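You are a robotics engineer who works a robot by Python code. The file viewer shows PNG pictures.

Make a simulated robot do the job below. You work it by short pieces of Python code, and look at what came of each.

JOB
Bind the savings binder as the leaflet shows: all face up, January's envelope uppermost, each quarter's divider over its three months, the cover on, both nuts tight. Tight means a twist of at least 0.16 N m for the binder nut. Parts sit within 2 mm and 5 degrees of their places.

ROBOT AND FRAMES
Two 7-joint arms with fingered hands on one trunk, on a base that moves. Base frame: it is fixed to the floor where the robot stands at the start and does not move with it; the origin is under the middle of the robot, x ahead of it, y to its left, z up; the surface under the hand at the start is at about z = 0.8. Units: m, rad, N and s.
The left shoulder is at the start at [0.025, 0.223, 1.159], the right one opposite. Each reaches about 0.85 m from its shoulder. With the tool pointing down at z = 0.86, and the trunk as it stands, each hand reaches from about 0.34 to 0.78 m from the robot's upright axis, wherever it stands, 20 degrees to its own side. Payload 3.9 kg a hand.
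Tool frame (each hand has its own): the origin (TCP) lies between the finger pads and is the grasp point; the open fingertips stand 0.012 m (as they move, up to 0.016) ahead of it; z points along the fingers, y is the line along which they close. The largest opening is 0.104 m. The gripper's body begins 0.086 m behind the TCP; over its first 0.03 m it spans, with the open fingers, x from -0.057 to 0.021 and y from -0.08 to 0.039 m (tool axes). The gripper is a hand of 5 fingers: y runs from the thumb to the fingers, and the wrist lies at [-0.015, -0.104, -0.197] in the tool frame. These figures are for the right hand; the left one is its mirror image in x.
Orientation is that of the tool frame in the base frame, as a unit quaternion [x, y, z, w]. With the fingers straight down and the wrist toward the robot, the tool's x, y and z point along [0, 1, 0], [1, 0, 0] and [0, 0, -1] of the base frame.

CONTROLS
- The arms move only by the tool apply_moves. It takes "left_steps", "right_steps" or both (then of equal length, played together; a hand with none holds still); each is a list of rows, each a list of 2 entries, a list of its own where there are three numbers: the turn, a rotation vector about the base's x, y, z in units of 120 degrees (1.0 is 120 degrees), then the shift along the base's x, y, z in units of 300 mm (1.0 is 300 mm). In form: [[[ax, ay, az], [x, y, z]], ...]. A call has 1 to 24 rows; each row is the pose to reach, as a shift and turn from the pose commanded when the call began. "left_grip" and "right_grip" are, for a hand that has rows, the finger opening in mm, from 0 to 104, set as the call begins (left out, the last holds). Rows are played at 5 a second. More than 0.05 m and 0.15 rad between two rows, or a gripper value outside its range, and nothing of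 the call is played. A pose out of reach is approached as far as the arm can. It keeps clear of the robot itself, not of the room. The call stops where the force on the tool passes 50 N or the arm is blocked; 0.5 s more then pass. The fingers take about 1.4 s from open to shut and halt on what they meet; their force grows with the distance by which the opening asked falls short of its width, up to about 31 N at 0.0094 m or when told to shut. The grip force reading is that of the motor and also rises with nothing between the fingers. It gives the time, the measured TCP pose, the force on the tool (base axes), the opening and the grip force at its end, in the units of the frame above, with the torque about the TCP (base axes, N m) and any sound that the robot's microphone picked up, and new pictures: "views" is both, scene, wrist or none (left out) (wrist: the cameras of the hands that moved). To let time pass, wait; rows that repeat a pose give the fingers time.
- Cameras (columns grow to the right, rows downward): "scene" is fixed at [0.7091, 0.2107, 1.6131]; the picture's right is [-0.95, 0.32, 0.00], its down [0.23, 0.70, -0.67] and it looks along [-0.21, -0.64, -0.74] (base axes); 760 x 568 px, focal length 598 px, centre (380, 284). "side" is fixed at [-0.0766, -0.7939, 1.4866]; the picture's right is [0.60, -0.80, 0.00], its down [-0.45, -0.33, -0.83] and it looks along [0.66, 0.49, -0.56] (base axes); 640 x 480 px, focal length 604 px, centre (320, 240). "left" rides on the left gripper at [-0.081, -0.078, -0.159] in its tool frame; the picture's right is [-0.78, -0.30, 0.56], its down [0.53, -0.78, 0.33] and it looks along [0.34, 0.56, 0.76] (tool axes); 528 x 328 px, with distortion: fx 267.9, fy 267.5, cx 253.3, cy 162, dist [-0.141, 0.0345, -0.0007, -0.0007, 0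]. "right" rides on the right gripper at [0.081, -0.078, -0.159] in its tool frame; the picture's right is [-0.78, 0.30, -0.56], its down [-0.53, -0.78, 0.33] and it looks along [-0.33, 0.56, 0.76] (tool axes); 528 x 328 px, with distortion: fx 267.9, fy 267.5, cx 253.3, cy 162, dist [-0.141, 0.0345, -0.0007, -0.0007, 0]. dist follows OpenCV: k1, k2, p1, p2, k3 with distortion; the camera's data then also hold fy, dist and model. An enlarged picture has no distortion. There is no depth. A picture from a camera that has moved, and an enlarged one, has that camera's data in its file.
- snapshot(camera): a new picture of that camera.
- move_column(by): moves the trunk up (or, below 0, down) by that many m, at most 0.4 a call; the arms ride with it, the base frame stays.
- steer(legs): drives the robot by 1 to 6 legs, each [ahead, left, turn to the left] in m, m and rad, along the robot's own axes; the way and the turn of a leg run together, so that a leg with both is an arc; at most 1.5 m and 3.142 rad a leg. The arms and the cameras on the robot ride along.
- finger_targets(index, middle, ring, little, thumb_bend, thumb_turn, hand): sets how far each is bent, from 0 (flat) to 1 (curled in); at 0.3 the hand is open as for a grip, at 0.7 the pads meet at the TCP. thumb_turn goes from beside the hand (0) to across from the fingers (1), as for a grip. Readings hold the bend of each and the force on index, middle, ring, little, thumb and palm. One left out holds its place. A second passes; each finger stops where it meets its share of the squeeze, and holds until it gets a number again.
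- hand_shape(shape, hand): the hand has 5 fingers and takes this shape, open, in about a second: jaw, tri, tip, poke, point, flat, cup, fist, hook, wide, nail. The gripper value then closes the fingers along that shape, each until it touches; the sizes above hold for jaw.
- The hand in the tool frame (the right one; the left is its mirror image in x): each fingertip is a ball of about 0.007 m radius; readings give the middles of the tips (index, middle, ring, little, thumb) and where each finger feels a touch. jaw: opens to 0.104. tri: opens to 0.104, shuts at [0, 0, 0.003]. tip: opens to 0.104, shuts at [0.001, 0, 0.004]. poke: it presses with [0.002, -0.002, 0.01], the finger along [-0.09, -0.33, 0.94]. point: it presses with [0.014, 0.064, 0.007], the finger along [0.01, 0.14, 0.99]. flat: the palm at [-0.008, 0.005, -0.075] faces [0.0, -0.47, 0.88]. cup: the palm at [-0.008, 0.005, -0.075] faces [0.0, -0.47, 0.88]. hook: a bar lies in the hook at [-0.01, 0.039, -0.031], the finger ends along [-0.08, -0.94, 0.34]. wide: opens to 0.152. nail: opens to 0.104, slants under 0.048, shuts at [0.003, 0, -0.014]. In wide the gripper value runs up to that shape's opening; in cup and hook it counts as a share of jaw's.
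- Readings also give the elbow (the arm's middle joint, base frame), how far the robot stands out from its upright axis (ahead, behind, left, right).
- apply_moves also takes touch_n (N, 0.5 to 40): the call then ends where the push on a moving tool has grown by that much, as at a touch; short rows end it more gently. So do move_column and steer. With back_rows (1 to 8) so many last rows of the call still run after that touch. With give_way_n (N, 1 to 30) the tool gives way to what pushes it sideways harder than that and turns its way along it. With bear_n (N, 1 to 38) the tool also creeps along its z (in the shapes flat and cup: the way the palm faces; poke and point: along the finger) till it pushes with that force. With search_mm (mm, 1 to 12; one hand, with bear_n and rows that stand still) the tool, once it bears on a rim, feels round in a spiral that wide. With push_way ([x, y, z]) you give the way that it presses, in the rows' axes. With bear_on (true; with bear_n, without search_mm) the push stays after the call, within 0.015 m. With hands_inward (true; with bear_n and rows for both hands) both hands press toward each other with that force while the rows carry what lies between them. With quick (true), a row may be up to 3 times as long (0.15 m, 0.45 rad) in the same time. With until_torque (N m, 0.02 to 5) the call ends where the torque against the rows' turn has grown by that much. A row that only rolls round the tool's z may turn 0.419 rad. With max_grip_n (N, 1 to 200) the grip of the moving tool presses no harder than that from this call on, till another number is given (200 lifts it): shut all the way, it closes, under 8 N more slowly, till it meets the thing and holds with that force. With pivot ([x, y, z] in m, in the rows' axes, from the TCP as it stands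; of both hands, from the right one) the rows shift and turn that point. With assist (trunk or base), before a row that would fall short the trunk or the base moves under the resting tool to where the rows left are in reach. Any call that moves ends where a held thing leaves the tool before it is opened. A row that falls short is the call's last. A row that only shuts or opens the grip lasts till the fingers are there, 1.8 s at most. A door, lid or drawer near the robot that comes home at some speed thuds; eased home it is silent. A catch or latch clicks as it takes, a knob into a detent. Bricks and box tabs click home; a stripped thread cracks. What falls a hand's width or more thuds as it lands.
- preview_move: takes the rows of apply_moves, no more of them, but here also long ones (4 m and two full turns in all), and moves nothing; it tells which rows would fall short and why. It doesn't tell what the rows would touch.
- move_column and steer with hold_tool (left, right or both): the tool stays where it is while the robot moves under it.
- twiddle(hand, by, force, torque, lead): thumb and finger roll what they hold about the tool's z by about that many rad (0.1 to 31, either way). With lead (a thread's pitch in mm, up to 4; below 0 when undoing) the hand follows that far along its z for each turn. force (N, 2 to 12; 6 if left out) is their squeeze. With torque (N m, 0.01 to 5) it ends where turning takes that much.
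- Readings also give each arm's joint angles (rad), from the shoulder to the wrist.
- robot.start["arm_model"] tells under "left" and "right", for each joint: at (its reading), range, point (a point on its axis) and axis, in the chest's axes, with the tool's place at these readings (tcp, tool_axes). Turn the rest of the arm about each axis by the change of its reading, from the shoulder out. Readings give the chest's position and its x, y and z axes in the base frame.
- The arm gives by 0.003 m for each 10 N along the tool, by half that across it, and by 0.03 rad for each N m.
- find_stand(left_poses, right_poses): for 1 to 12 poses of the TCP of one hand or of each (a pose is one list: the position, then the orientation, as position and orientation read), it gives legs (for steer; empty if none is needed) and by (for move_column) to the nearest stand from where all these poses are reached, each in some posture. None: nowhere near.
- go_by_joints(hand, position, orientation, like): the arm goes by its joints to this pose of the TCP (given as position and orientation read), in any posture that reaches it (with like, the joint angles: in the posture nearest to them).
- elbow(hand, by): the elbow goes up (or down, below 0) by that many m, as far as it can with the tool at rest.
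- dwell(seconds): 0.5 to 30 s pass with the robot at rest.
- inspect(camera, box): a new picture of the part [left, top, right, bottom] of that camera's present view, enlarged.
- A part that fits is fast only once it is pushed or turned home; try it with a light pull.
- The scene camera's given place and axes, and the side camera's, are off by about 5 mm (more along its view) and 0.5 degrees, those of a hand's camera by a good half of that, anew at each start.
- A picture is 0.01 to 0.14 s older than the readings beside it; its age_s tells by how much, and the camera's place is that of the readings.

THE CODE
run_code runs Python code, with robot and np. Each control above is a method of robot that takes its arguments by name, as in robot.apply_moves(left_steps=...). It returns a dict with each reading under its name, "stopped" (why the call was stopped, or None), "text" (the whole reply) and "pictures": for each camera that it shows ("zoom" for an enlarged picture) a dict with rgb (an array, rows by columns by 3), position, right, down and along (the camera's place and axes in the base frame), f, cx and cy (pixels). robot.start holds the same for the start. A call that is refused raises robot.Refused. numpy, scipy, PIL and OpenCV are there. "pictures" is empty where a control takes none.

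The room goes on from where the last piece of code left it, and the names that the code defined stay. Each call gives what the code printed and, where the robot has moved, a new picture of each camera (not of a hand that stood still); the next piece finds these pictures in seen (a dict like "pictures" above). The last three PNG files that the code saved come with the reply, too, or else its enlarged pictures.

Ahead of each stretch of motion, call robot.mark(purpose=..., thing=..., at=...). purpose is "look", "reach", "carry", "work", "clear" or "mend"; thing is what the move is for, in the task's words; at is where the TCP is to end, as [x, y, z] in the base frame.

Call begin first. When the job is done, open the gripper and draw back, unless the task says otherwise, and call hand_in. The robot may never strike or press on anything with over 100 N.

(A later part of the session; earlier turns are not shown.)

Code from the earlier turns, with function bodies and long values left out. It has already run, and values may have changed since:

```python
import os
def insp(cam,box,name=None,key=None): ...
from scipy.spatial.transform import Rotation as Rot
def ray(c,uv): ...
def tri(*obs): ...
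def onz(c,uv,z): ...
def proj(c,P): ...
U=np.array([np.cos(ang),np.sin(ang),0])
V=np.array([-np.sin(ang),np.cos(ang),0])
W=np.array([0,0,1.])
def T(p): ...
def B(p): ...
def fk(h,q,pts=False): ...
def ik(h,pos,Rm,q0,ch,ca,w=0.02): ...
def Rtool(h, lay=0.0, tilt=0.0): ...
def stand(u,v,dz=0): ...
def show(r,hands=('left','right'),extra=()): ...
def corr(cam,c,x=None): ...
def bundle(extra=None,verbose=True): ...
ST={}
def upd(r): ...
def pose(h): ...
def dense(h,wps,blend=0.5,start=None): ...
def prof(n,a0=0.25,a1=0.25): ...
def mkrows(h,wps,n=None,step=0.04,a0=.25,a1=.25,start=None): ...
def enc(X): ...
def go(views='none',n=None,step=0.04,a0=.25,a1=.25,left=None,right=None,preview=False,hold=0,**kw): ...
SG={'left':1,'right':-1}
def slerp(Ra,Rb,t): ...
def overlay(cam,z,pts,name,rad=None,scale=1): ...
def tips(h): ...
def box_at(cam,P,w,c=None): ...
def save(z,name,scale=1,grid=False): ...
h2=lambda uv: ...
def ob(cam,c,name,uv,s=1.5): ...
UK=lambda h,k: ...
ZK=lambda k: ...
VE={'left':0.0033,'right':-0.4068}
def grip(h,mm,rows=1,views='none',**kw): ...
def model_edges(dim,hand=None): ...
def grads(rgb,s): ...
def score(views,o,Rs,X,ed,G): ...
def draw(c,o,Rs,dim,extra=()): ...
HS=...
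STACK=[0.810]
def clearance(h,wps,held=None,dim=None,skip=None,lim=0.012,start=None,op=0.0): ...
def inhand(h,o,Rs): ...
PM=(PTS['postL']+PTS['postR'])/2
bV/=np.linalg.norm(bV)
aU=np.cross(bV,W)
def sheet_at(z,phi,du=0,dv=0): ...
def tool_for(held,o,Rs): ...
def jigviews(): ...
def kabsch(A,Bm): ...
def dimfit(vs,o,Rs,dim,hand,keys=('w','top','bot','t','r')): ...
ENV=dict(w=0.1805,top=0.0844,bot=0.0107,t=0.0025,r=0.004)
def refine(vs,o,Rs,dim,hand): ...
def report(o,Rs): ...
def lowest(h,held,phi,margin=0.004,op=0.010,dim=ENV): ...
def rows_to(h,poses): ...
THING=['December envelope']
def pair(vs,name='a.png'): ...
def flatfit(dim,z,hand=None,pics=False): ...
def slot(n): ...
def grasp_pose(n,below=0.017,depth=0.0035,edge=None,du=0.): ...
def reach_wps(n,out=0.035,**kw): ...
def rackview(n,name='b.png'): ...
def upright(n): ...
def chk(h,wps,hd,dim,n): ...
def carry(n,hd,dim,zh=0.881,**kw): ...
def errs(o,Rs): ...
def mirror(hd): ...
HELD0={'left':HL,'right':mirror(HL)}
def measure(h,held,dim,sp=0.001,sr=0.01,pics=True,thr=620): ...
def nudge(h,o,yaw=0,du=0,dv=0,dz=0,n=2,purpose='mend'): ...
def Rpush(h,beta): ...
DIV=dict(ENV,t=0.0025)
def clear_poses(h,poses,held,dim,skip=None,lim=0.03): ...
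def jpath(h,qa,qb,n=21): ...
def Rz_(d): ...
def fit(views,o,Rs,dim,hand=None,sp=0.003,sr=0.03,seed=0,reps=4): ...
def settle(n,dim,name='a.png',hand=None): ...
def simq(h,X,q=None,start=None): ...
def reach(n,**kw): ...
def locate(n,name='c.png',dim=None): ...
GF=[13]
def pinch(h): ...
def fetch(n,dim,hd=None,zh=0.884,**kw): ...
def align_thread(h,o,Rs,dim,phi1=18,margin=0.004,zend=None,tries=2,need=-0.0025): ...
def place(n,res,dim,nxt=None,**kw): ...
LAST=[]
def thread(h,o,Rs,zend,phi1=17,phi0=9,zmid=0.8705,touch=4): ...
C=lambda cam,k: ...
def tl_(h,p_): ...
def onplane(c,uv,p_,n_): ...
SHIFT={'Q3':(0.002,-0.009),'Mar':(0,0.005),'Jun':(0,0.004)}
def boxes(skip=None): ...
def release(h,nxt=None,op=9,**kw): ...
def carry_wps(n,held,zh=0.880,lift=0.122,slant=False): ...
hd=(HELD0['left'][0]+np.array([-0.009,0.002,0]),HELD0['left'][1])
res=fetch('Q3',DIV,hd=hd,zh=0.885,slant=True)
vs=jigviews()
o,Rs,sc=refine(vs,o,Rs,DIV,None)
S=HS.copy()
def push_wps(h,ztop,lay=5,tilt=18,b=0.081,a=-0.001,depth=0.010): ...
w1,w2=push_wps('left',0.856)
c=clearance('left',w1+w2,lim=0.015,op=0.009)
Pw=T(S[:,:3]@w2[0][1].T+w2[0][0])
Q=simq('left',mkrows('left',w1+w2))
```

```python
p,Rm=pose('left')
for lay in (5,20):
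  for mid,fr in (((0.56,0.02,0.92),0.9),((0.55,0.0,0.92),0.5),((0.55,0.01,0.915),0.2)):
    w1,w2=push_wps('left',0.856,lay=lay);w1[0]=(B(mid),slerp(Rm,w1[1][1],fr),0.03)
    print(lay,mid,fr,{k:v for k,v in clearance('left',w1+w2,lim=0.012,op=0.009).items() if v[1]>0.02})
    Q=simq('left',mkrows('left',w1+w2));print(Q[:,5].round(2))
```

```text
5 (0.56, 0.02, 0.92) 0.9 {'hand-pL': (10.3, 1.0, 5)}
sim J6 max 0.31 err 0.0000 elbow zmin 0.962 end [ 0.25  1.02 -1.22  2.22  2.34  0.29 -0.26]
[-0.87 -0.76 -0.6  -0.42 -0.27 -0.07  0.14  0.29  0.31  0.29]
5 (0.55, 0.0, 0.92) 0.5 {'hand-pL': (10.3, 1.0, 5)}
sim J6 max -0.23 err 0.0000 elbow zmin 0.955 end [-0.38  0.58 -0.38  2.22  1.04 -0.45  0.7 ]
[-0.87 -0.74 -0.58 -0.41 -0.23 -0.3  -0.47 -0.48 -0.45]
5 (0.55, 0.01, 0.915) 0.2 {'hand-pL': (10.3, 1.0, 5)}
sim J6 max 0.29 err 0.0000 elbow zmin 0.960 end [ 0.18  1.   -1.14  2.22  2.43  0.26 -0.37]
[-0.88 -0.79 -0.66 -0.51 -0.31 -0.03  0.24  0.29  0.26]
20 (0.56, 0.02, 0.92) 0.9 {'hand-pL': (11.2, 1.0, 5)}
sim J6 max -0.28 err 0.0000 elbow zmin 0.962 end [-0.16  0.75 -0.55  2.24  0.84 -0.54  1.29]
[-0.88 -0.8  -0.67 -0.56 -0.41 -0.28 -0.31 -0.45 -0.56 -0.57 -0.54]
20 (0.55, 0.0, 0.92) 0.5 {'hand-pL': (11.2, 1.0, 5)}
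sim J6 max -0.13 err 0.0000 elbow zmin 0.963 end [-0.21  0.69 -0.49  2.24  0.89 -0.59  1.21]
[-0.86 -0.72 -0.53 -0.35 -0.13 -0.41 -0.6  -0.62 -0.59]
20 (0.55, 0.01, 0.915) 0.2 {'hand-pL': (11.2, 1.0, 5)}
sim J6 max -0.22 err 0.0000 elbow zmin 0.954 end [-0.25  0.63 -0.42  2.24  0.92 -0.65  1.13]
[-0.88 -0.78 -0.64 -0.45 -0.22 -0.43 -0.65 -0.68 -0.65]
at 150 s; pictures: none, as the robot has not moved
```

```python
def Rpush(h,lay,beta): return Rot.from_rotvec(U*SG[h]*np.deg2rad(beta)).as_matrix()@Rtool(h,lay,0)
def push_plan(h,ztop,lay,beta,sph,b,a=0.,depth=0.010,op=0.009):
    S=HS.copy();S[:19,1]+=op/2;S[19:21,1]-=op/2
    if h=='left':S[:,0]*=-1
    Rp=Rpush(h,lay,beta);c=PM+aU*a+bV*b*SG[h];c[2]=ztop+S[sph,3];off=Rp@S[sph,:3]
    p1=c+W*0.007-off;p2=c-W*depth+aU*0.004-off;p,Rm=pose(h)
    w1=[(B([0.545,T(p)[1]-SG[h]*0.03,0.915]),slerp(Rm,Rp,0.7),0.04),(p1+W*0.012+V*SG[h]*0.015,Rp,0.012),(p1,Rp)];w2=[(p2,Rp)]
    Pw=T(S[:,:3]@Rp.T+p2);lo=Pw[:,2]-S[:,3];idx=np.argsort(lo)[:6]
    print('lay',lay,'beta',beta,[(int(i),np.round([Pw[i,0]-0.47,(Pw[i,1]+.201)*SG[h],lo[i]],3).tolist()) for i in idx])
    print('  ',{k:v for k,v in clearance(h,w1+w2,lim=0.012,op=op).items() if v[1]>0.02})
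    Q=simq(h,mkrows(h,w1+w2));print('  ',Q[:,5].round(2))
    back=[(p1+W*0.015+V*SG[h]*0.02,Rp,0.012),w1[0],(p,Rm)]
    Q2=simq(h,mkrows(h,back,start=w2[0]),Q[-1,:7],start=w2[0]);print('  ',Q2[:,5].round(2))
    return w1,w2,back
plans=[push_plan('left',0.856,*a_) for a_ in ((45,35,12,0.082),(60,40,12,0.082),(75,45,6,0.083))]
```

```text
lay 45 beta 35 [(12, [0.004, 0.082, 0.846]), (15, [-0.016, 0.084, 0.847]), (16, [-0.009, 0.101, 0.847]), (13, [0.016, 0.106, 0.847]), (11, [-0.005, 0.068, 0.849]), (17, [-0.004, 0.118, 0.851])]
   {'hand-pL': (8.7, 0.99, 5)}
sim J6 max -0.13 err 0.0000 elbow zmin 0.946 end [ 0.1   0.61 -0.76  2.39  0.37 -1.35  2.04]
   [-0.88 -0.8  -0.66 -0.49 -0.31 -0.13 -0.34 -0.6  -0.83 -1.06 -1.29 -1.41 -1.38 -1.35]
sim J6 max -0.34 err 0.0000 elbow zmin 0.936 end [-0.03  0.53 -0.    1.42  2.21 -1.01 -0.2 ]
   [-1.36 -1.4  -1.29 -1.06 -0.82 -0.58 -0.34 -0.37 -0.51 -0.66 -0.8  -0.91 -0.98 -1.01]
lay 60 beta 40 [(12, [0.004, 0.082, 0.846]), (13, [0.013, 0.107, 0.847]), (11, [-0.002, 0.067, 0.849]), (6, [0.019, 0.074, 0.849]), (7, [0.024, 0.087, 0.85]), (15, [-0.015, 0.081, 0.851])]
   {'hand-pL': (9.4, 1.0, 19)}
sim J6 max -0.18 err 0.0000 elbow zmin 0.945 end [ 0.3   0.53 -0.85  2.33  0.47 -1.64  2.29]
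   [-0.88 -0.81 -0.7  -0.54 -0.36 -0.18 -0.3  -0.48 -0.68 -0.94 -1.19 -1.43 -1.63 -1.71 -1.67 -1.64]
sim J6 max -0.33 err 0.0000 elbow zmin 0.935 end [-0.03  0.52  0.01  1.42  2.2  -1.02 -0.19]
   [-1.66 -1.69 -1.63 -1.43 -1.18 -0.93 -0.67 -0.47 -0.33 -0.42 -0.56 -0.7  -0.83 -0.93 -0.99 -1.02]
lay 75 beta 45 [(6, [0.004, 0.083, 0.846]), (12, [-0.012, 0.088, 0.846]), (7, [0.007, 0.096, 0.847]), (13, [-0.008, 0.115, 0.849]), (11, [-0.016, 0.072, 0.849]), (5, [0.001, 0.066, 0.849])]
   {'hand-pL': (4.1, 1.0, 19)}
sim J6 max -0.21 err 0.0000 elbow zmin 0.947 end [ 0.4   0.47 -0.89  2.29  0.59 -1.86  2.53]
   [-0.89 -0.82 -0.72 -0.57 -0.4  -0.21 -0.23 -0.43 -0.61 -0.79 -1.   -1.25 -1.5  -1.72 -1.89 -1.93 -1.89 -1.86]
sim J6 max -0.34 err 0.0000 elbow zmin 0.934 end [-0.03  0.51  0.02  1.42  2.18 -1.03 -0.19]
   [-1.88 -1.91 -1.89 -1.72 -1.5  -1.24 -1.   -0.79 -0.61 -0.43 -0.34 -0.46 -0.6  -0.74 -0.86 -0.95 -1.   -1.03]
at 150 s; pictures: none, as the robot has not moved
```

```python
w1,w2,back=plans[1]
w1=[(B([0.565,0.035,0.90]),Rpush('left',32,0),0.04),(B([0.525,-0.065,0.905]),Rpush('left',62,12),0.04)]+w1[1:]
c={k:v for k,v in clearance('left',w1+w2,lim=0.012,op=0.009).items() if v[1]>0.02};print(c)
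Q=simq('left',mkrows('left',w1+w2));print(Q[:,5].round(2))
if min(v[0] for v in c.values())>4 and Q[:,5].max()<-0.3:
    robot.mark(purpose='mend',thing=THING[0],at=w2[-1][0].tolist())
    r=go(left=w1);show(r,('left',))
    r=go(left=w2,n=4,a0=.1,a1=.1,touch_n=5);show(r,('left',));print(r.get('left_touch'))
    pair(jigviews())
```

```text
{'hand-pL': (9.4, 1.0, 19)}
sim J6 max -0.36 err 0.0000 elbow zmin 0.959 end [ 0.51  0.66 -1.08  2.33  0.55 -1.52  2.49]
[-0.9  -0.86 -0.81 -0.74 -0.67 -0.6  -0.51 -0.39 -0.36 -0.47 -0.65 -0.86 -1.06 -1.29 -1.48 -1.58 -1.55 -1.52]
t 154.3 stopped None
left T [ 0.4833 -0.1494  0.8926] q [0.403, 0.814, -0.418, 0.03] F [-0.4  0.5 -0.8] M [-0.02 -0.01 -0.01] open 0.009 gf 0.1 ff [0.1, 0.0, 0.1, 0.0, 0.0, 0.0]
   j [0.702, 0.707, -1.244, 2.388, 0.618, -1.506, 2.642] elb [0.375 0.243 1.022]
t 155.5 stopped None
left T [ 0.4861 -0.1507  0.8733] q [0.404, 0.811, -0.422, 0.025] F [-0.5 -0.2 -0.2] M [0.01 0.05 0.02] open 0.009 gf 0.1 ff [0.1, 0.0, 0.0, 0.0, 0.1, 0.1]
   j [0.672, 0.719, -1.255, 2.339, 0.597, -1.436, 2.606] elb [0.367 0.243 1.016]
None
at 156 s; pictures: scene, left, side, a.png
```

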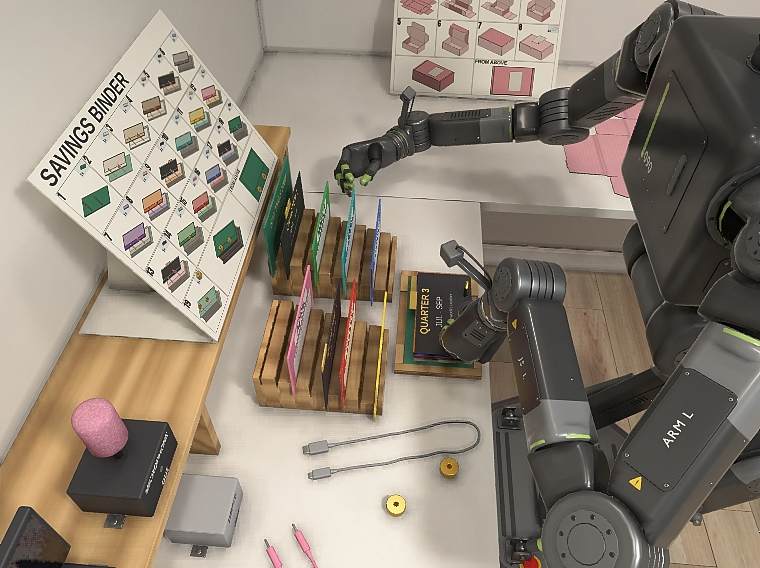

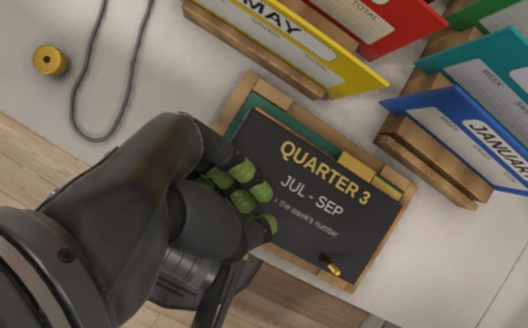

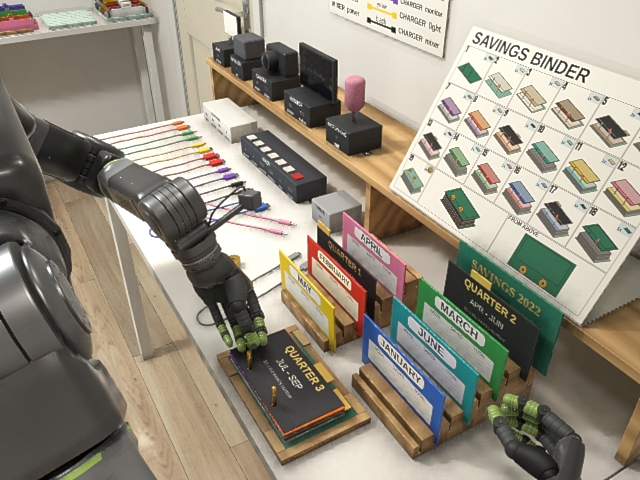

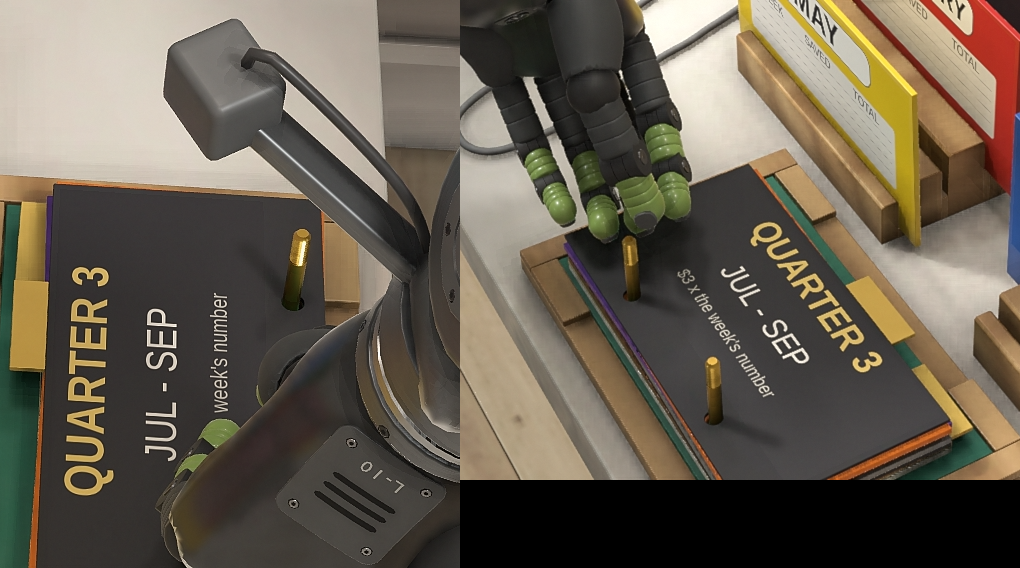

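```python
p,Rm=pose('left');pg,Rg=grasp_pose('May',below=0.015);g=T(pg)
back=[(p+W*0.03+V*0.025,Rm,0.015),(B([0.525,-0.065,0.905]),Rpush('left',62,12),0.04),(B([0.565,0.035,0.90]),Rpush('left',32,0),0.04),(B([g[0],0.043,0.888]),Rg)]
c={k:v for k,v in clearance('left',back,lim=0.012,op=0.009).items() if v[1]>0.02};print(c)
Q=simq('left',mkrows('left',back));print(Q[:,5].round(2))
if min([v[0] for v in c.values()]+[99])>4 and Q[:,5].max()<-0.25:
    robot.mark(purpose='clear',thing=THING[0],at=back[-1][0].tolist())
    r=go(left=back);show(r,('left',))
    settle('Q3',DIV)
def corner(n,sguess=None):
    h,k=slot(n);c=B([UK(h,k),VE[h],ZK(k)])
    a=corr('scene',insp('scene',box_at('scene',c,127)));b=corr('side',insp('side',box_at('side',c,107)))
    return a,b
```

```text
{}
sim J6 max -0.34 err 0.0000 elbow zmin 0.952 end [-0.03  0.63 -0.12  1.44  2.37 -0.92 -0.27]
[-1.45 -1.45 -1.36 -1.16 -0.93 -0.72 -0.51 -0.36 -0.34 -0.43 -0.55 -0.64 -0.69 -0.75 -0.82 -0.87 -0.9  -0.92]
t 159.5 stopped None
left T [0.6078 0.0448 0.8899] q [-0.586, -0.391, 0.592, -0.391] F [ 0.3 -0.3 -1.4] M [ 0.01  0.   -0.02] open 0.009 gf 0.1 ff [0.0, 0.0, 0.0, 0.1, 0.0, 0.0]
   j [-0.021, 0.681, -0.178, 1.438, 2.464, -0.899, -0.318] elb [0.218 0.246 0.963]
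lying: score 848 mid z 0.8304 holes-posts mm L [ -1.2   0.7 -34.7] R [ -1.2   0.7 -34.7] phi -0.2 psi -0.0 yaw 0.0
Q3 stack top 0.8314
at 160 s; pictures: scene, left, side, a.png
```

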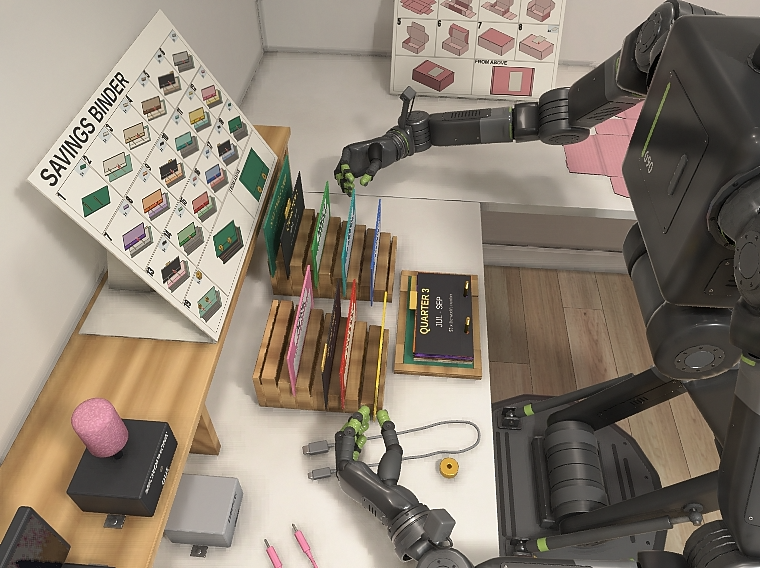

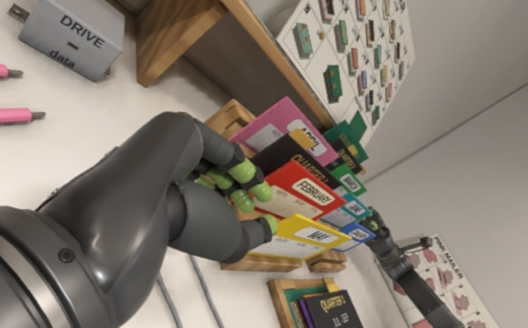

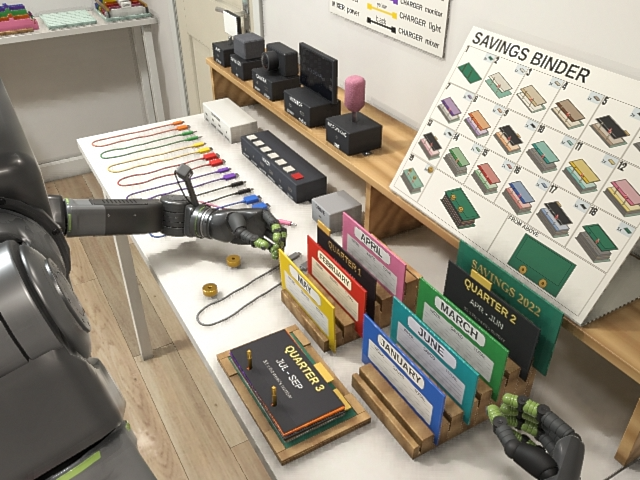

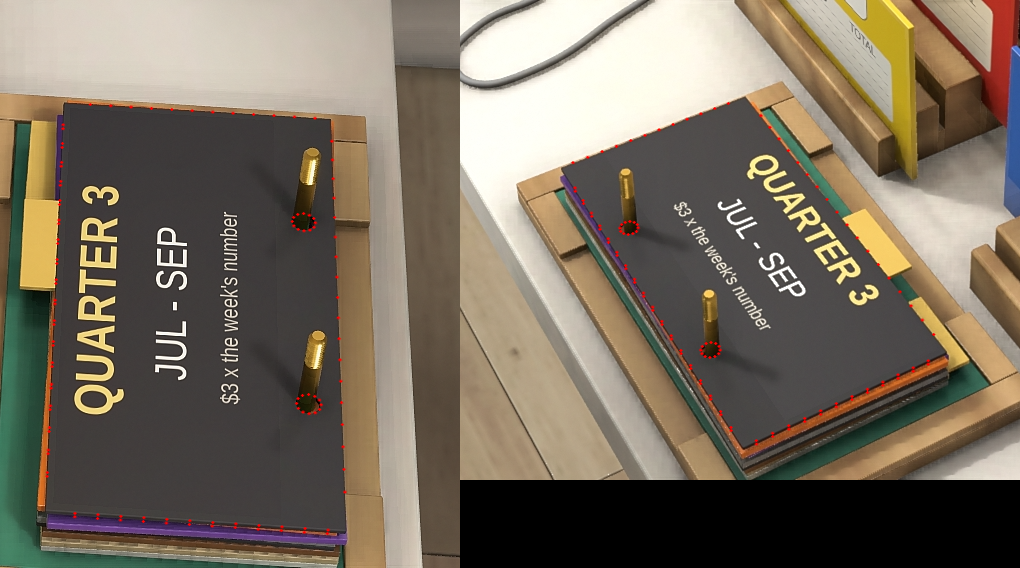

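```python
GF[0]=13
r=reach('Jun',depth=0.004,edge=-0.4026,below=0.0145,du=-0.0003)
```

```text
clear {}
sim J6 max -0.92 err 0.0000 elbow zmin 0.962 end [ 0.23  0.62 -0.25  1.27  2.37 -0.92 -0.22]
t 161.8 stopped None
right T [ 0.6792 -0.3988  0.9102] q [0.585, 0.392, 0.592, -0.392] F [-0.6 -0.1 -0.1] M [-0.03 -0.03  0.03] open 0.0093 gf 0.1 ff [0.0, 0.0, 0.0, 0.1, 0.0, 0.0]
   j [0.239, 0.628, -0.269, 1.267, 2.389, -0.913, -0.23] elb [ 0.279 -0.59   0.963]
err [ 0.3046 -0.1812  0.1   ]
at 162 s; pictures: scene, right, side, b.png
```

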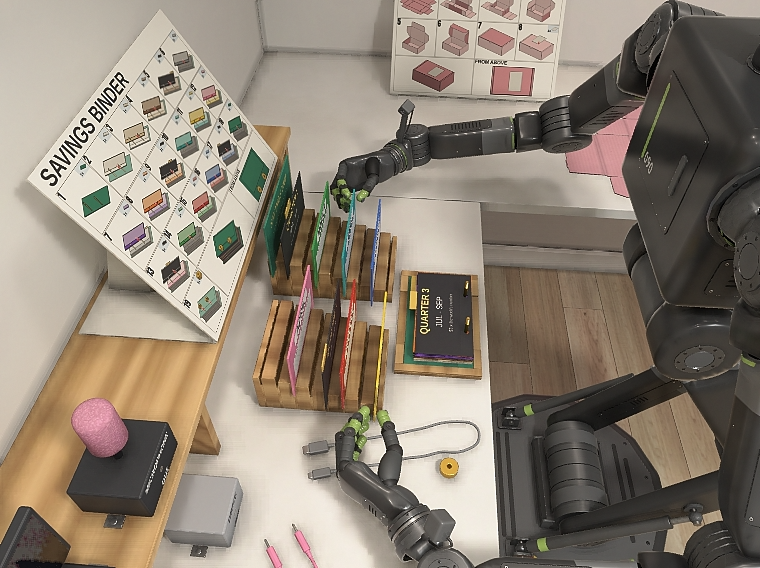

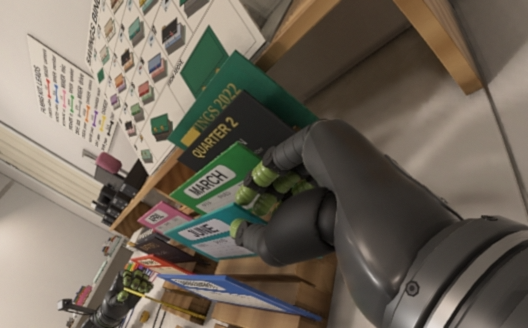

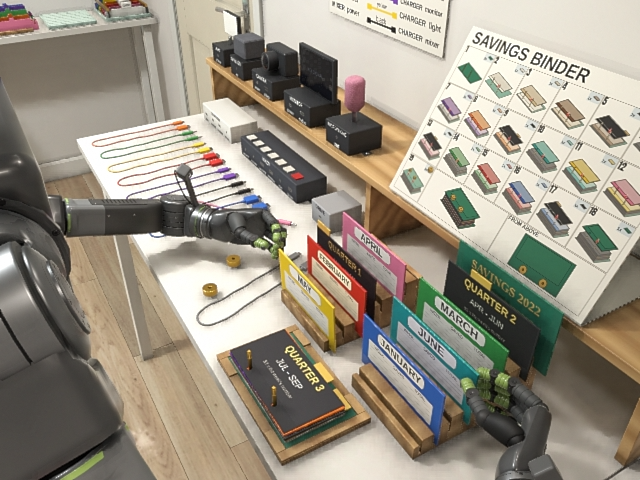

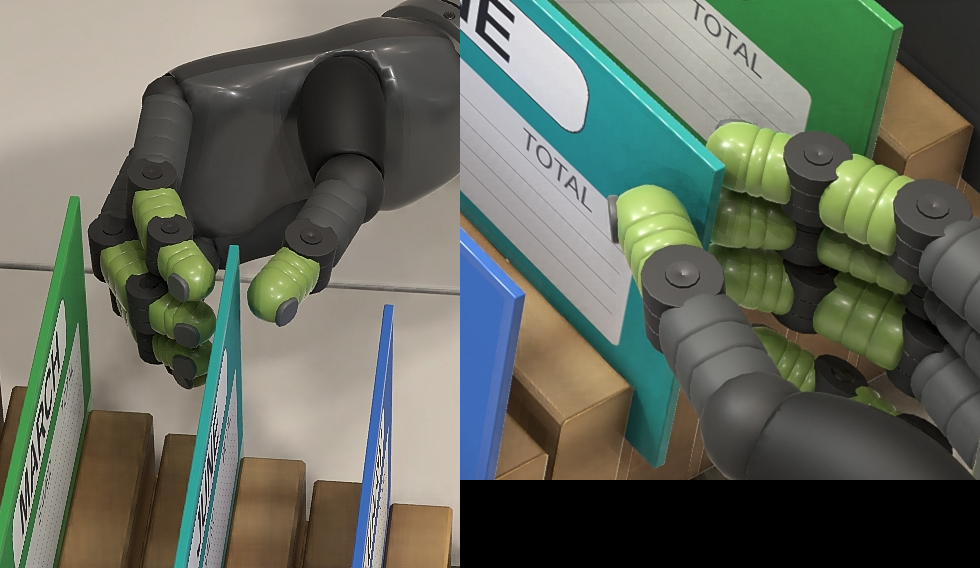

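```python
def settle(n,dim,name='a.png',hand=None):
    o,Rs,vs=flatfit(dim,STACK[0]+dim['t']/2,hand)
    pair([dict(rgb=draw(c,o,Rs,dim)) for c in vs],name)
    top=o[2]+dim['t']/2;c=T(o+Rs[:,0]*0.037-PM-aU*0.037)*1000
    SEAT[n]=(o,Rs)
    if abs(top-STACK[0]-dim['t'])<0.001 and abs(Rs[2,0])<0.015 and abs(Rs[2,1])<0.01: STACK[0]=top;print(n,'stack top %.4f'%STACK[0],'centre off',c[:2].round(1))
    else: print(n,'NOT SEATED?',top)
SEAT={}
def place(n,res,dim,nxt=None,zmax=0.8556,**kw):
    h,k=slot(n);kw={'phi1':19,'margin':0.002,**kw}
    o,Rs,held,ok=align_thread(h,*res,dim,**kw);LAST[:]=[o,Rs,held]
    if ok and max(o[2]+abs(Rs[2,1])*0.04,0)>zmax: print('TOO HIGH',o[2]);return False
    if ok:
        os.replace('a.png','c.png')
        release(h,nxt);settle(n,dim)
    return ok
_lowest=lowest
def lowest(h,held,phi,margin=0.004,op=0.009,dim=ENV): return max(_lowest(h,held,phi,margin,op,dim),0.850)
res=fetch('Jun',ENV,hd=(HELD0['right'][0]+[-0.002,0,0],HELD0['right'][1]),zh=0.882)
if res: ok=place('Jun',res,ENV,'Q2')
```

```text
clear {}
sim J6 max -0.43 err 0.0000 elbow zmin 0.965 end [ 0.52  1.1  -1.08  1.95  1.89 -0.6   1.71]
pinch [5.2, 2.3, 2.7, 0.1, 9.4, 0.0] 0.0016 [[0.0064, 0.001, 0.0052], [-0.0118, 0.001, 0.003], [-0.0284, 0.0003, 0.0016], None, [0.0001, -0.0024, 0.0028]] None
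t 167.2 stopped None
right T [ 0.5387 -0.2864  0.8927] q [0.696, -0.065, 0.221, -0.68] F [ 0.6 -0.4  0.1] M [-0.05 -0.01 -0.01] open 0.0 gf 12.9 ff [7.3, 2.1, 1.4, 0.0, 10.6, 0.0]
   j [0.55, 1.098, -1.117, 1.953, 1.876, -0.595, 1.723] elb [ 0.295 -0.689  1.083]
[[0.0061, 0.003, 0.0043], [-0.011, 0.0007, 0.0036], [-0.0276, -0.0014, 0.0007], None, [-0.0001, -0.0008, 0.0015]]
[[0.0058, 0.0072, 0.004], [-0.011, 0.0056, 0.0031], [-0.0268, 0.0032, 0.0005], [-0.0423, 0.004, -0.0125], [0.0005, -0.0061, 0.0023]]
score 973 holes-posts mm L [-2.9 -0.6 21.6] R [-1.8 -0.5 19.5] phi 5.6 psi 1.4 yaw 0.8
(array([-0.0722, -0.007 ,  0.0838]), array([[ 0.9922, -0.021 ,  0.1233],
       [ 0.1231, -0.0075, -0.9924],
       [ 0.0217,  0.9998, -0.0048]]))
score 1030 holes-posts mm L [ 0.3 -0.   7.6] R [0.1 0.1 7.6] phi 8.8 psi 0.0 yaw -0.1
 in-hand change mm [-0.6 -0.6  0. ] deg [-0.2 -0.1 -0.1] [0.0058, 0.0072, 0.004]
zend 0.851
t 170.3 stopped None
right T [ 0.5365 -0.2872  0.8759] q [0.704, 0.011, 0.3, -0.643] F [-0.2  0.8 -1.4] M [-0.03  0.02 -0.03] open 0.0 gf 13.2 ff [7.8, 2.2, 1.3, 0.0, 11.3, 0.1]
   j [0.443, 1.1, -1.105, 1.97, 1.791, -0.393, 1.543] elb [ 0.278 -0.685  1.077]
score 902 holes-posts mm L [ -1.   -0.3 -14.2] R [ -0.6  -0.2 -14. ] phi 18.7 psi -0.2 yaw 0.3
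threaded True
clear {}
sim J6 max -0.40 err 0.0000 elbow zmin 0.999 end [ 0.63  0.59 -0.37  0.78  2.38 -1.13 -0.25]
t 174.9 stopped None
right T [ 0.7657 -0.4466  0.9386] q [0.588, 0.394, 0.589, -0.39] F [-0.7  0.7  0.8] M [ 0.    0.   -0.02] open 0.0097 gf 0.0 ff [0.0, 0.0, 0.1, 0.0, 0.1, 0.0]
   j [0.607, 0.567, -0.302, 0.806, 2.311, -1.131, -0.222] elb [ 0.376 -0.572  1.001]
lying: score 997 mid z 0.8327 holes-posts mm L [  0.2  -1.  -32.4] R [ -1.4  -0.9 -32.4] phi -0.1 psi -0.0 yaw -1.1
Jun stack top 0.8341 centre off [-0.6 -1.7]
at 175 s; pictures: scene, right, side, c.png, a.png
```

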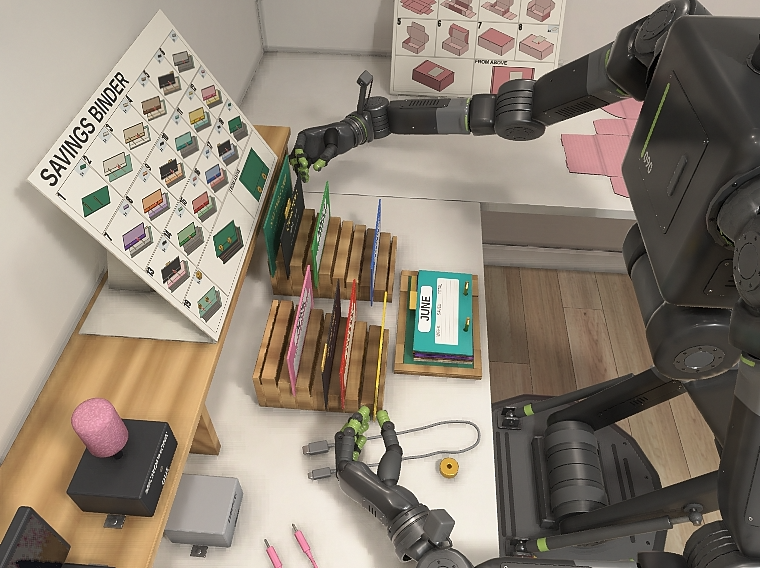

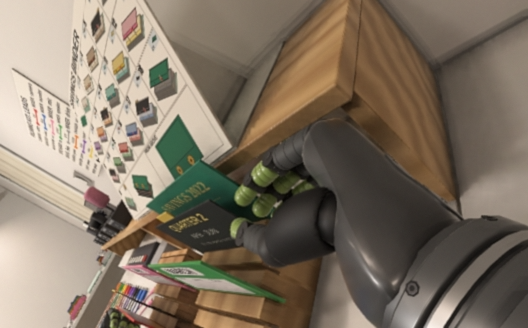

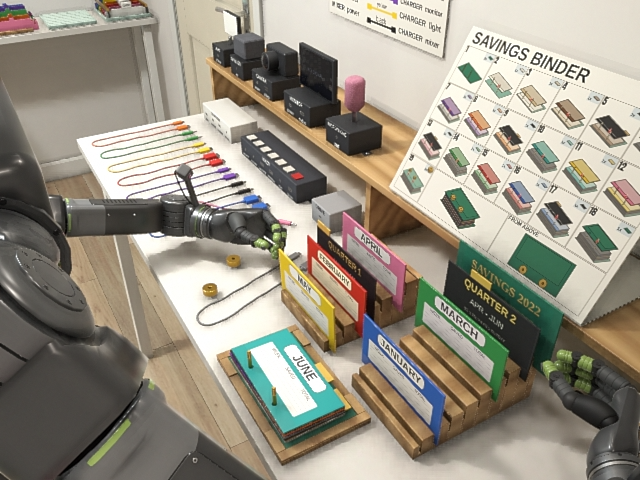

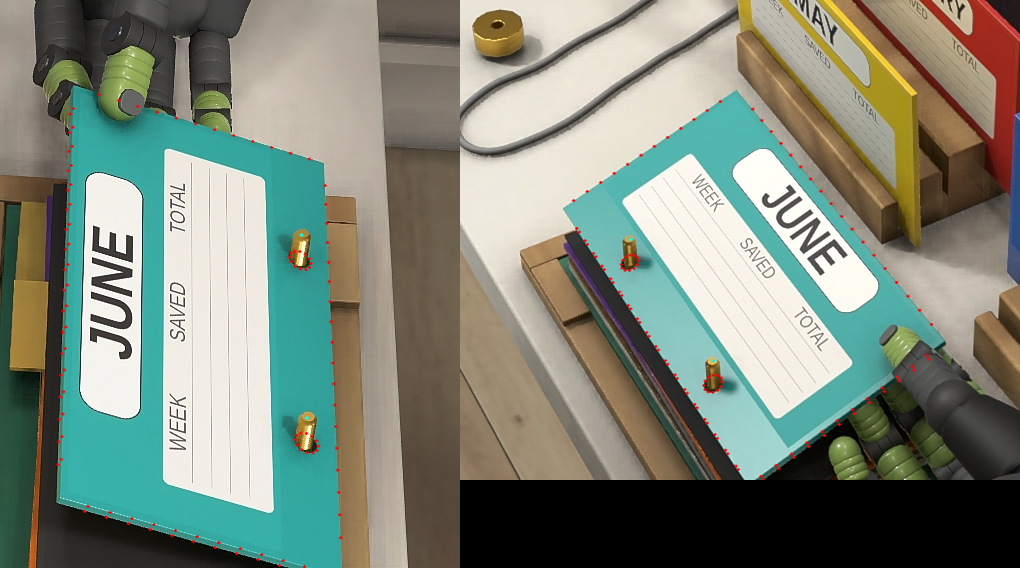

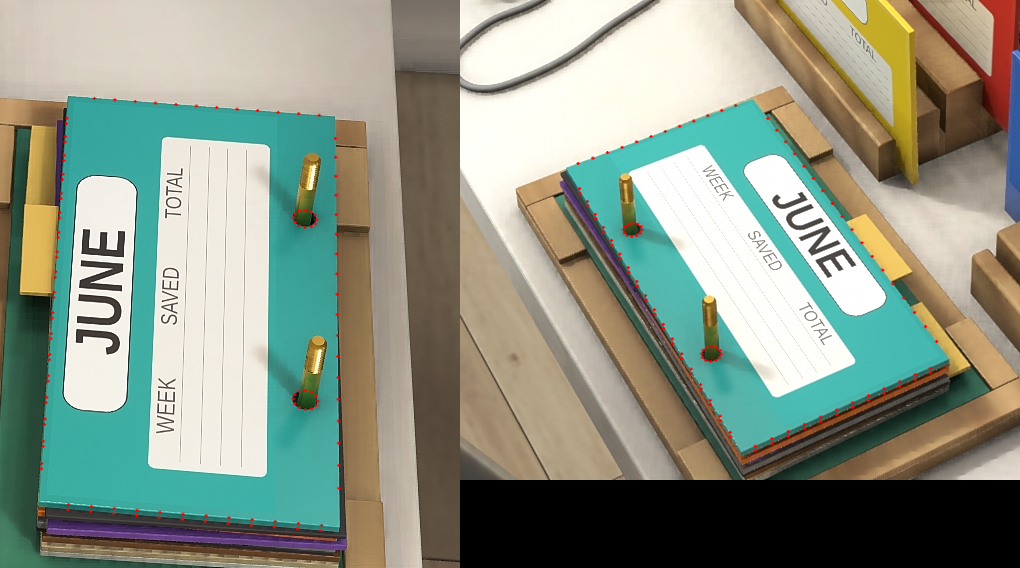

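```python
z=insp('scene',[280,255,410,415],key='s_L2');save(z,'a.png')
z=insp('side',[270,200,420,320],key='d_L2');save(z,'b.png')
```

```text
at 175 s; pictures: a.png, b.png
```

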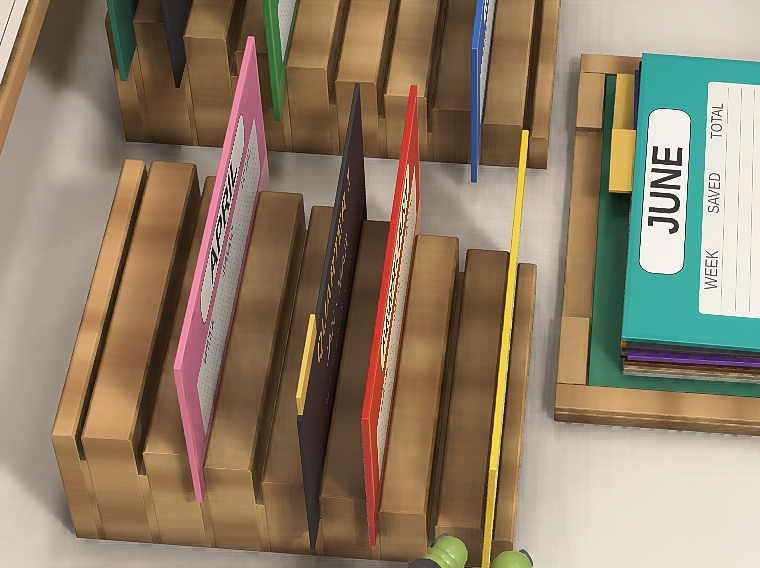

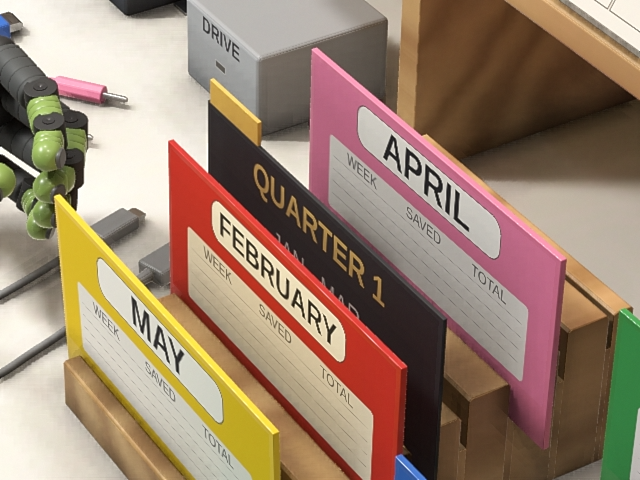

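```python
z=insp('scene',[255,145,400,285],key='s_R2');save(z,'a.png')
z=insp('side',[355,235,575,410],key='d_R2');save(z,'b.png')
```

```text
at 175 s; pictures: a.png, b.png
```

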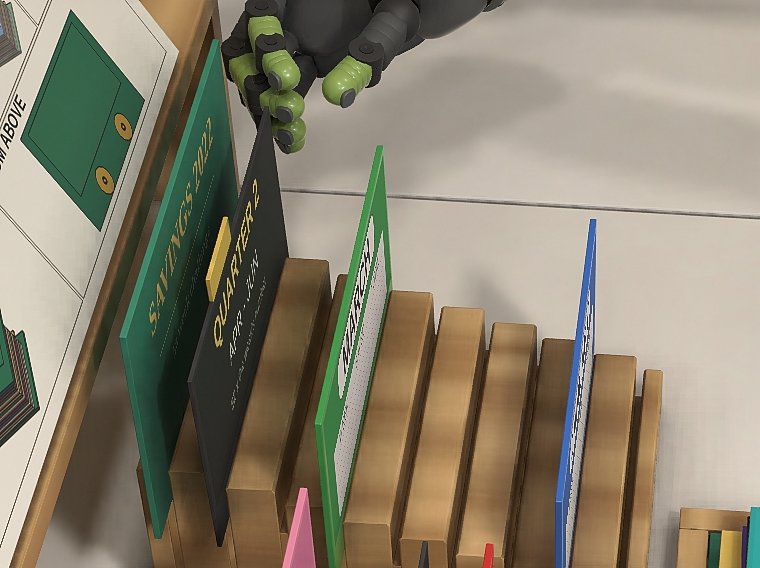

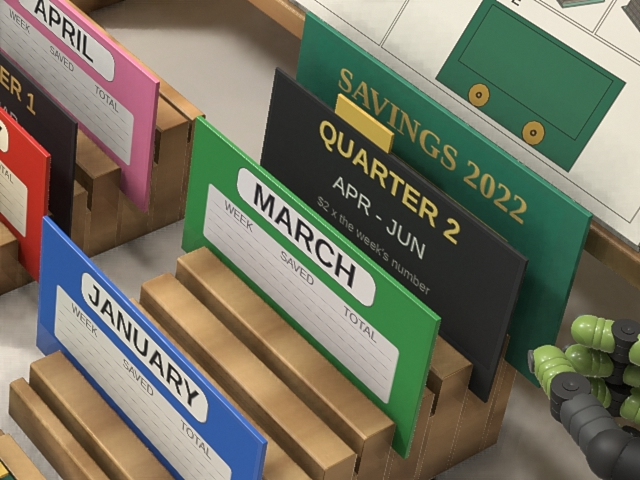

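```python
CN={}
for n,sk,dk,prs in [('May','s_L2','d_L2',[((493,470),(57,196)),((525,131),(276,432))]),('Feb','s_L2','d_L2',[((365,418),(171,140)),((414,86),(403,365))]),('Q1','s_L2','d_L2',[((301,418),(210,104)),((357,84),(444,319))]),('Apr','s_L2','d_L2',[((178,369),(314,48)),((251,37),(563,260))]),
 ('Jan','s_R2','d_R2',[((593,220),(265,443)),((560,499),(45,217))]),('Mar','s_R2','d_R2',[((380,146),(438,318)),((319,425),(198,116))]),('Q2','s_R2','d_R2',[((267,109),(526,260)),((191,381),(278,69))]),('Cov','s_R2','d_R2',[((216,41),(590,217)),((123,338),(307,11))])]:
    ps=[tri((C('scene',sk),a_),(C('side',dk),b_)) for a_,b_ in prs];CN[n]=[T(p_) for p_,e in ps];h,k=slot(n)
    print(n,CN[n][0],CN[n][1],[e[0] for p_,e in ps],'nominal u %.4f'%UK(h,k))
    if n!='Cov': SHIFT[n]=(CN[n][0][0]-UK(h,k),(CN[n][0][1]+CN[n][1][1])/2-(VE[h]-SG[h]*0.09))
print(SHIFT)
def reach2(n,below=0.0145,depth=0.004,**kw):
    h,k=slot(n);du,dv=SHIFT[n]
    return reach(n,depth=depth,edge=VE[h]+dv,below=below,du=du*0.7,**kw)
r=reach2('May')
```

```text
May [0.6058 0.0041 0.8996] [ 0.6051 -0.1761  0.8999] [0.0, 0.0001] nominal u 0.6087
Feb [ 0.657  -0.0049  0.9163] [ 0.6561 -0.1841  0.9167] [0.0, 0.0] nominal u 0.6569
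Q1 [0.6807 0.0019 0.9234] [ 0.6803 -0.1761  0.924 ] [0.0002, 0.0003] nominal u 0.6810
Apr [ 0.7288 -0.0053  0.9406] [ 0.7281 -0.1856  0.9401] [0.0002, 0.0002] nominal u 0.7292
Jan [ 0.6308 -0.3983  0.9074] [ 0.6312 -0.2191  0.9085] [0.0002, 0.0001] nominal u 0.6313
Mar [ 0.7272 -0.4015  0.9404] [ 0.7279 -0.2217  0.94  ] [0.0, 0.0002] nominal u 0.7277
Q2 [ 0.7776 -0.4043  0.9554] [ 0.7783 -0.226   0.9558] [0.0002, 0.0002] nominal u 0.7759
Cov [ 0.7996 -0.4162  0.9816] [ 0.8005 -0.2193  0.9828] [0.0002, 0.0002] nominal u 0.8000
{'Q3': (0.002, -0.009), 'Mar': (np.float64(-0.0004891768932966389), np.float64(0.005227867112847784)), 'Jun': (0, 0.004), 'Q2': (np.float64(0.0016565970265597363), np.float64(0.0016429849823527132)), 'May': (np.float64(-0.0028597375362307), np.float64(0.0007010577379644861)), 'Feb': (np.float64(0.000131072919509867), np.float64(-0.007794088195620705)), 'Q1': (np.float64(-0.00025399617581689515), np.float64(-0.0003947567674573854)), 'Apr': (np.float64(-0.0003850750700170602), np.float64(-0.008758920439479526)), 'Jan': (np.float64(-0.0005175240786651214), np.float64(0.008111215881888345))}
clear {}
sim J6 max -0.78 err 0.0000 elbow zmin 0.952 end [-0.03  0.63 -0.23  1.52  2.41 -0.78 -0.31]
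t 176.6 stopped None
left T [0.6062 0.0001 0.8852] q [0.59, 0.389, -0.589, 0.392] F [ 0.1 -0.6  0.1] M [0.02 0.02 0.01] open 0.009 gf 0.1 ff [0.0, 0.0, 0.1, 0.0, 0.0, 0.0]
   j [-0.028, 0.628, -0.223, 1.522, 2.398, -0.794, -0.304] elb [0.211 0.232 0.951]
err [-0.1978  0.1468 -0.9   ]
at 177 s; pictures: scene, left, side, b.png
```

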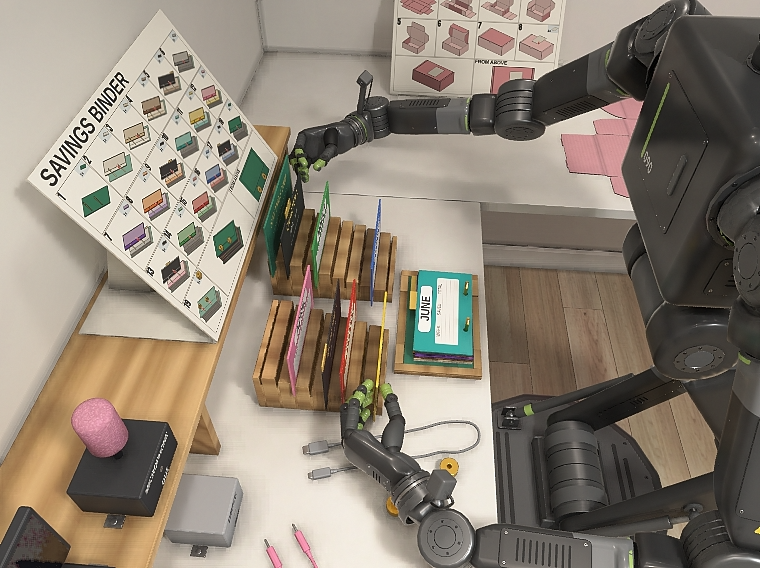

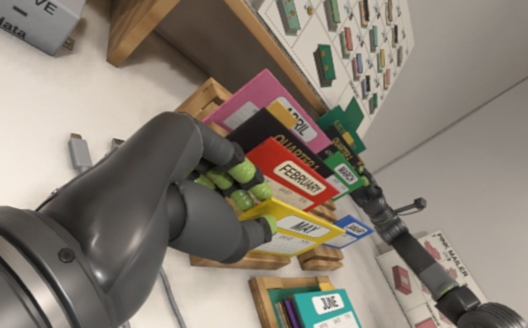

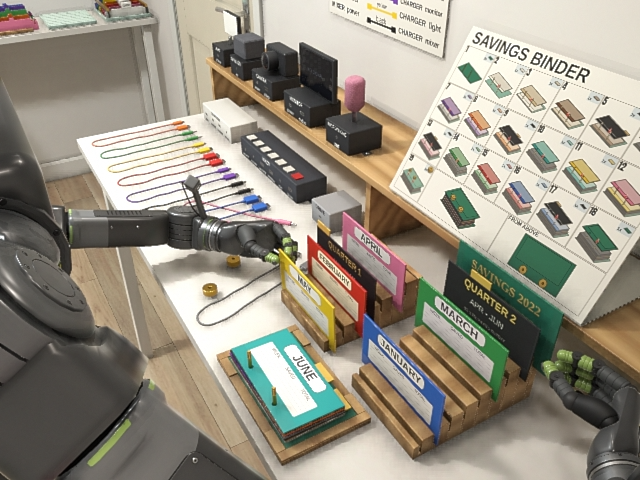

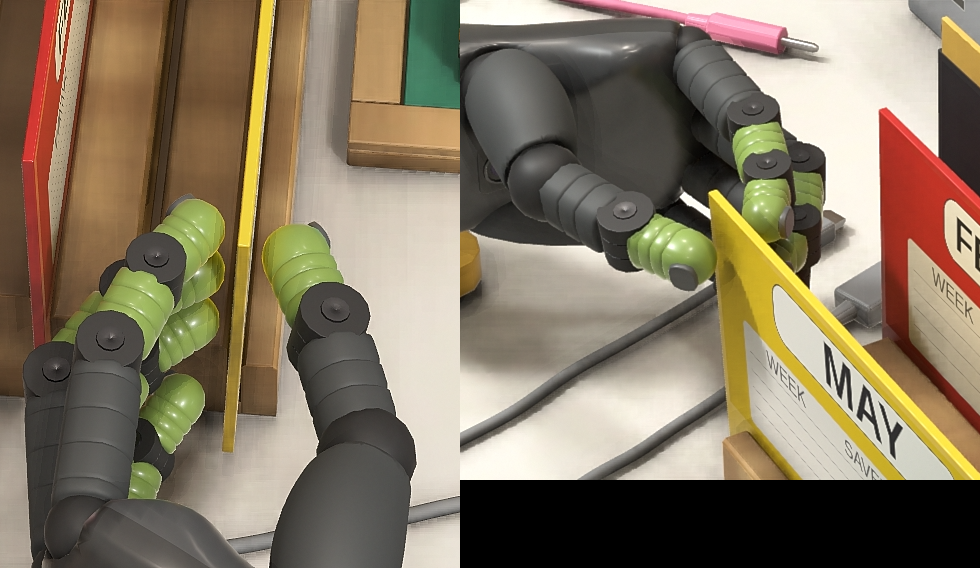

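```python
HELD0['left']=(np.array([0.071,-0.006,0.084]),slerp(HELD0['left'][1],mirror(HELD0['right'])[1],0.3))
HELD0['right']=(np.array([-0.071,-0.005,0.0845]),slerp(HELD0['right'][1],LAST[2][1],0.5))
res=fetch('May',ENV,zh=0.883,lift=0.095)
if res: ok=place('May',res,ENV,None)
```

```text
clear {'sheet-table': (4.0, 0.0, 72), 'sheet-pL': (7.4, 1.0, 81), 'sheet-pR': (7.5, 1.0, 36)}
sim J6 max -0.16 err 0.0000 elbow zmin 0.953 end [ 0.81  1.05 -1.44  2.01  1.67 -0.42  2.  ]
WRIST RISK
at 177 s; pictures: none, as the robot has not moved
```

```python
for lf in (0.11,0.122,0.135):
    _,wps=carry_wps('May',HELD0['left'],0.883,lift=lf);Q=simq('left',mkrows('left',wps,None,0.038,.28,.22));print(Q[:,5].round(2))
p,Rm=pose('left');Rg=Rtool('left',0,0);ph,Rh=tool_for(HELD0['left'],*sheet_at(0.883,9))
for mid,fr in (((0.58,-0.09,0.975),0.85),((0.575,-0.07,0.98),0.95),((0.585,-0.10,0.99),0.75)):
    wps=[(p+W*0.10,Rg,0.022),(B(mid),slerp(Rg,Rh,fr),0.07),(ph,Rh)]
    print(chk('left',wps,upright('May'),ENV,'May'));Q=simq('left',mkrows('left',wps,None,0.038,.28,.22));print(Q[:,5].round(2))
```

```text
sim J6 max -0.16 err 0.0000 elbow zmin 0.953 end [ 0.77  1.05 -1.4   2.01  1.66 -0.44  2.  ]
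[-0.79 -0.76 -0.71 -0.66 -0.58 -0.47 -0.38 -0.29 -0.22 -0.17 -0.16 -0.21 -0.29 -0.36 -0.42 -0.44 -0.44 -0.44 -0.44]
sim J6 max -0.16 err 0.0000 elbow zmin 0.953 end [ 0.74  1.04 -1.36  2.01  1.65 -0.46  2.  ]
[-0.79 -0.76 -0.72 -0.67 -0.6  -0.5  -0.4  -0.32 -0.25 -0.19 -0.16 -0.2  -0.27 -0.35 -0.42 -0.46 -0.46 -0.46 -0.46 -0.46]
sim J6 max -0.17 err 0.0000 elbow zmin 0.953 end [ 0.71  1.04 -1.32  2.01  1.63 -0.48  2.01]
[-0.79 -0.76 -0.72 -0.66 -0.6  -0.5  -0.4  -0.31 -0.24 -0.18 -0.17 -0.23 -0.31 -0.39 -0.46 -0.49 -0.49 -0.48 -0.48 -0.48]
{'sheet-table': (4.0, 0.0, 72), 'sheet-pL': (7.4, 1.0, 81), 'sheet-pR': (7.5, 1.0, 36)}
sim J6 max -0.24 err 0.0000 elbow zmin 0.953 end [ 0.76  1.04 -1.39  2.01  1.65 -0.45  2.  ]
[-0.79 -0.76 -0.72 -0.66 -0.57 -0.48 -0.39 -0.32 -0.27 -0.24 -0.24 -0.28 -0.35 -0.41 -0.46 -0.47 -0.46 -0.45 -0.45]
{'sheet-table': (4.0, 0.0, 72), 'sheet-pL': (7.4, 1.0, 81), 'sheet-pR': (7.5, 1.0, 36)}
sim J6 max -0.29 err 0.0000 elbow zmin 0.953 end [ 0.69  1.04 -1.3   2.01  1.62 -0.49  2.01]
[-0.79 -0.76 -0.72 -0.66 -0.58 -0.49 -0.41 -0.35 -0.31 -0.29 -0.3  -0.35 -0.41 -0.49 -0.55 -0.58 -0.55 -0.52 -0.5  -0.49]
{'sheet-table': (4.0, 0.0, 72), 'sheet-pL': (7.4, 1.0, 81), 'sheet-pR': (7.5, 1.0, 36)}
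sim J6 max -0.18 err 0.0000 elbow zmin 0.953 end [ 0.8   1.05 -1.44  2.01  1.67 -0.43  2.  ]
[-0.79 -0.76 -0.71 -0.65 -0.54 -0.44 -0.35 -0.27 -0.21 -0.18 -0.21 -0.28 -0.35 -0.39 -0.41 -0.42 -0.42 -0.43]
at 177 s; pictures: none, as the robot has not moved
```

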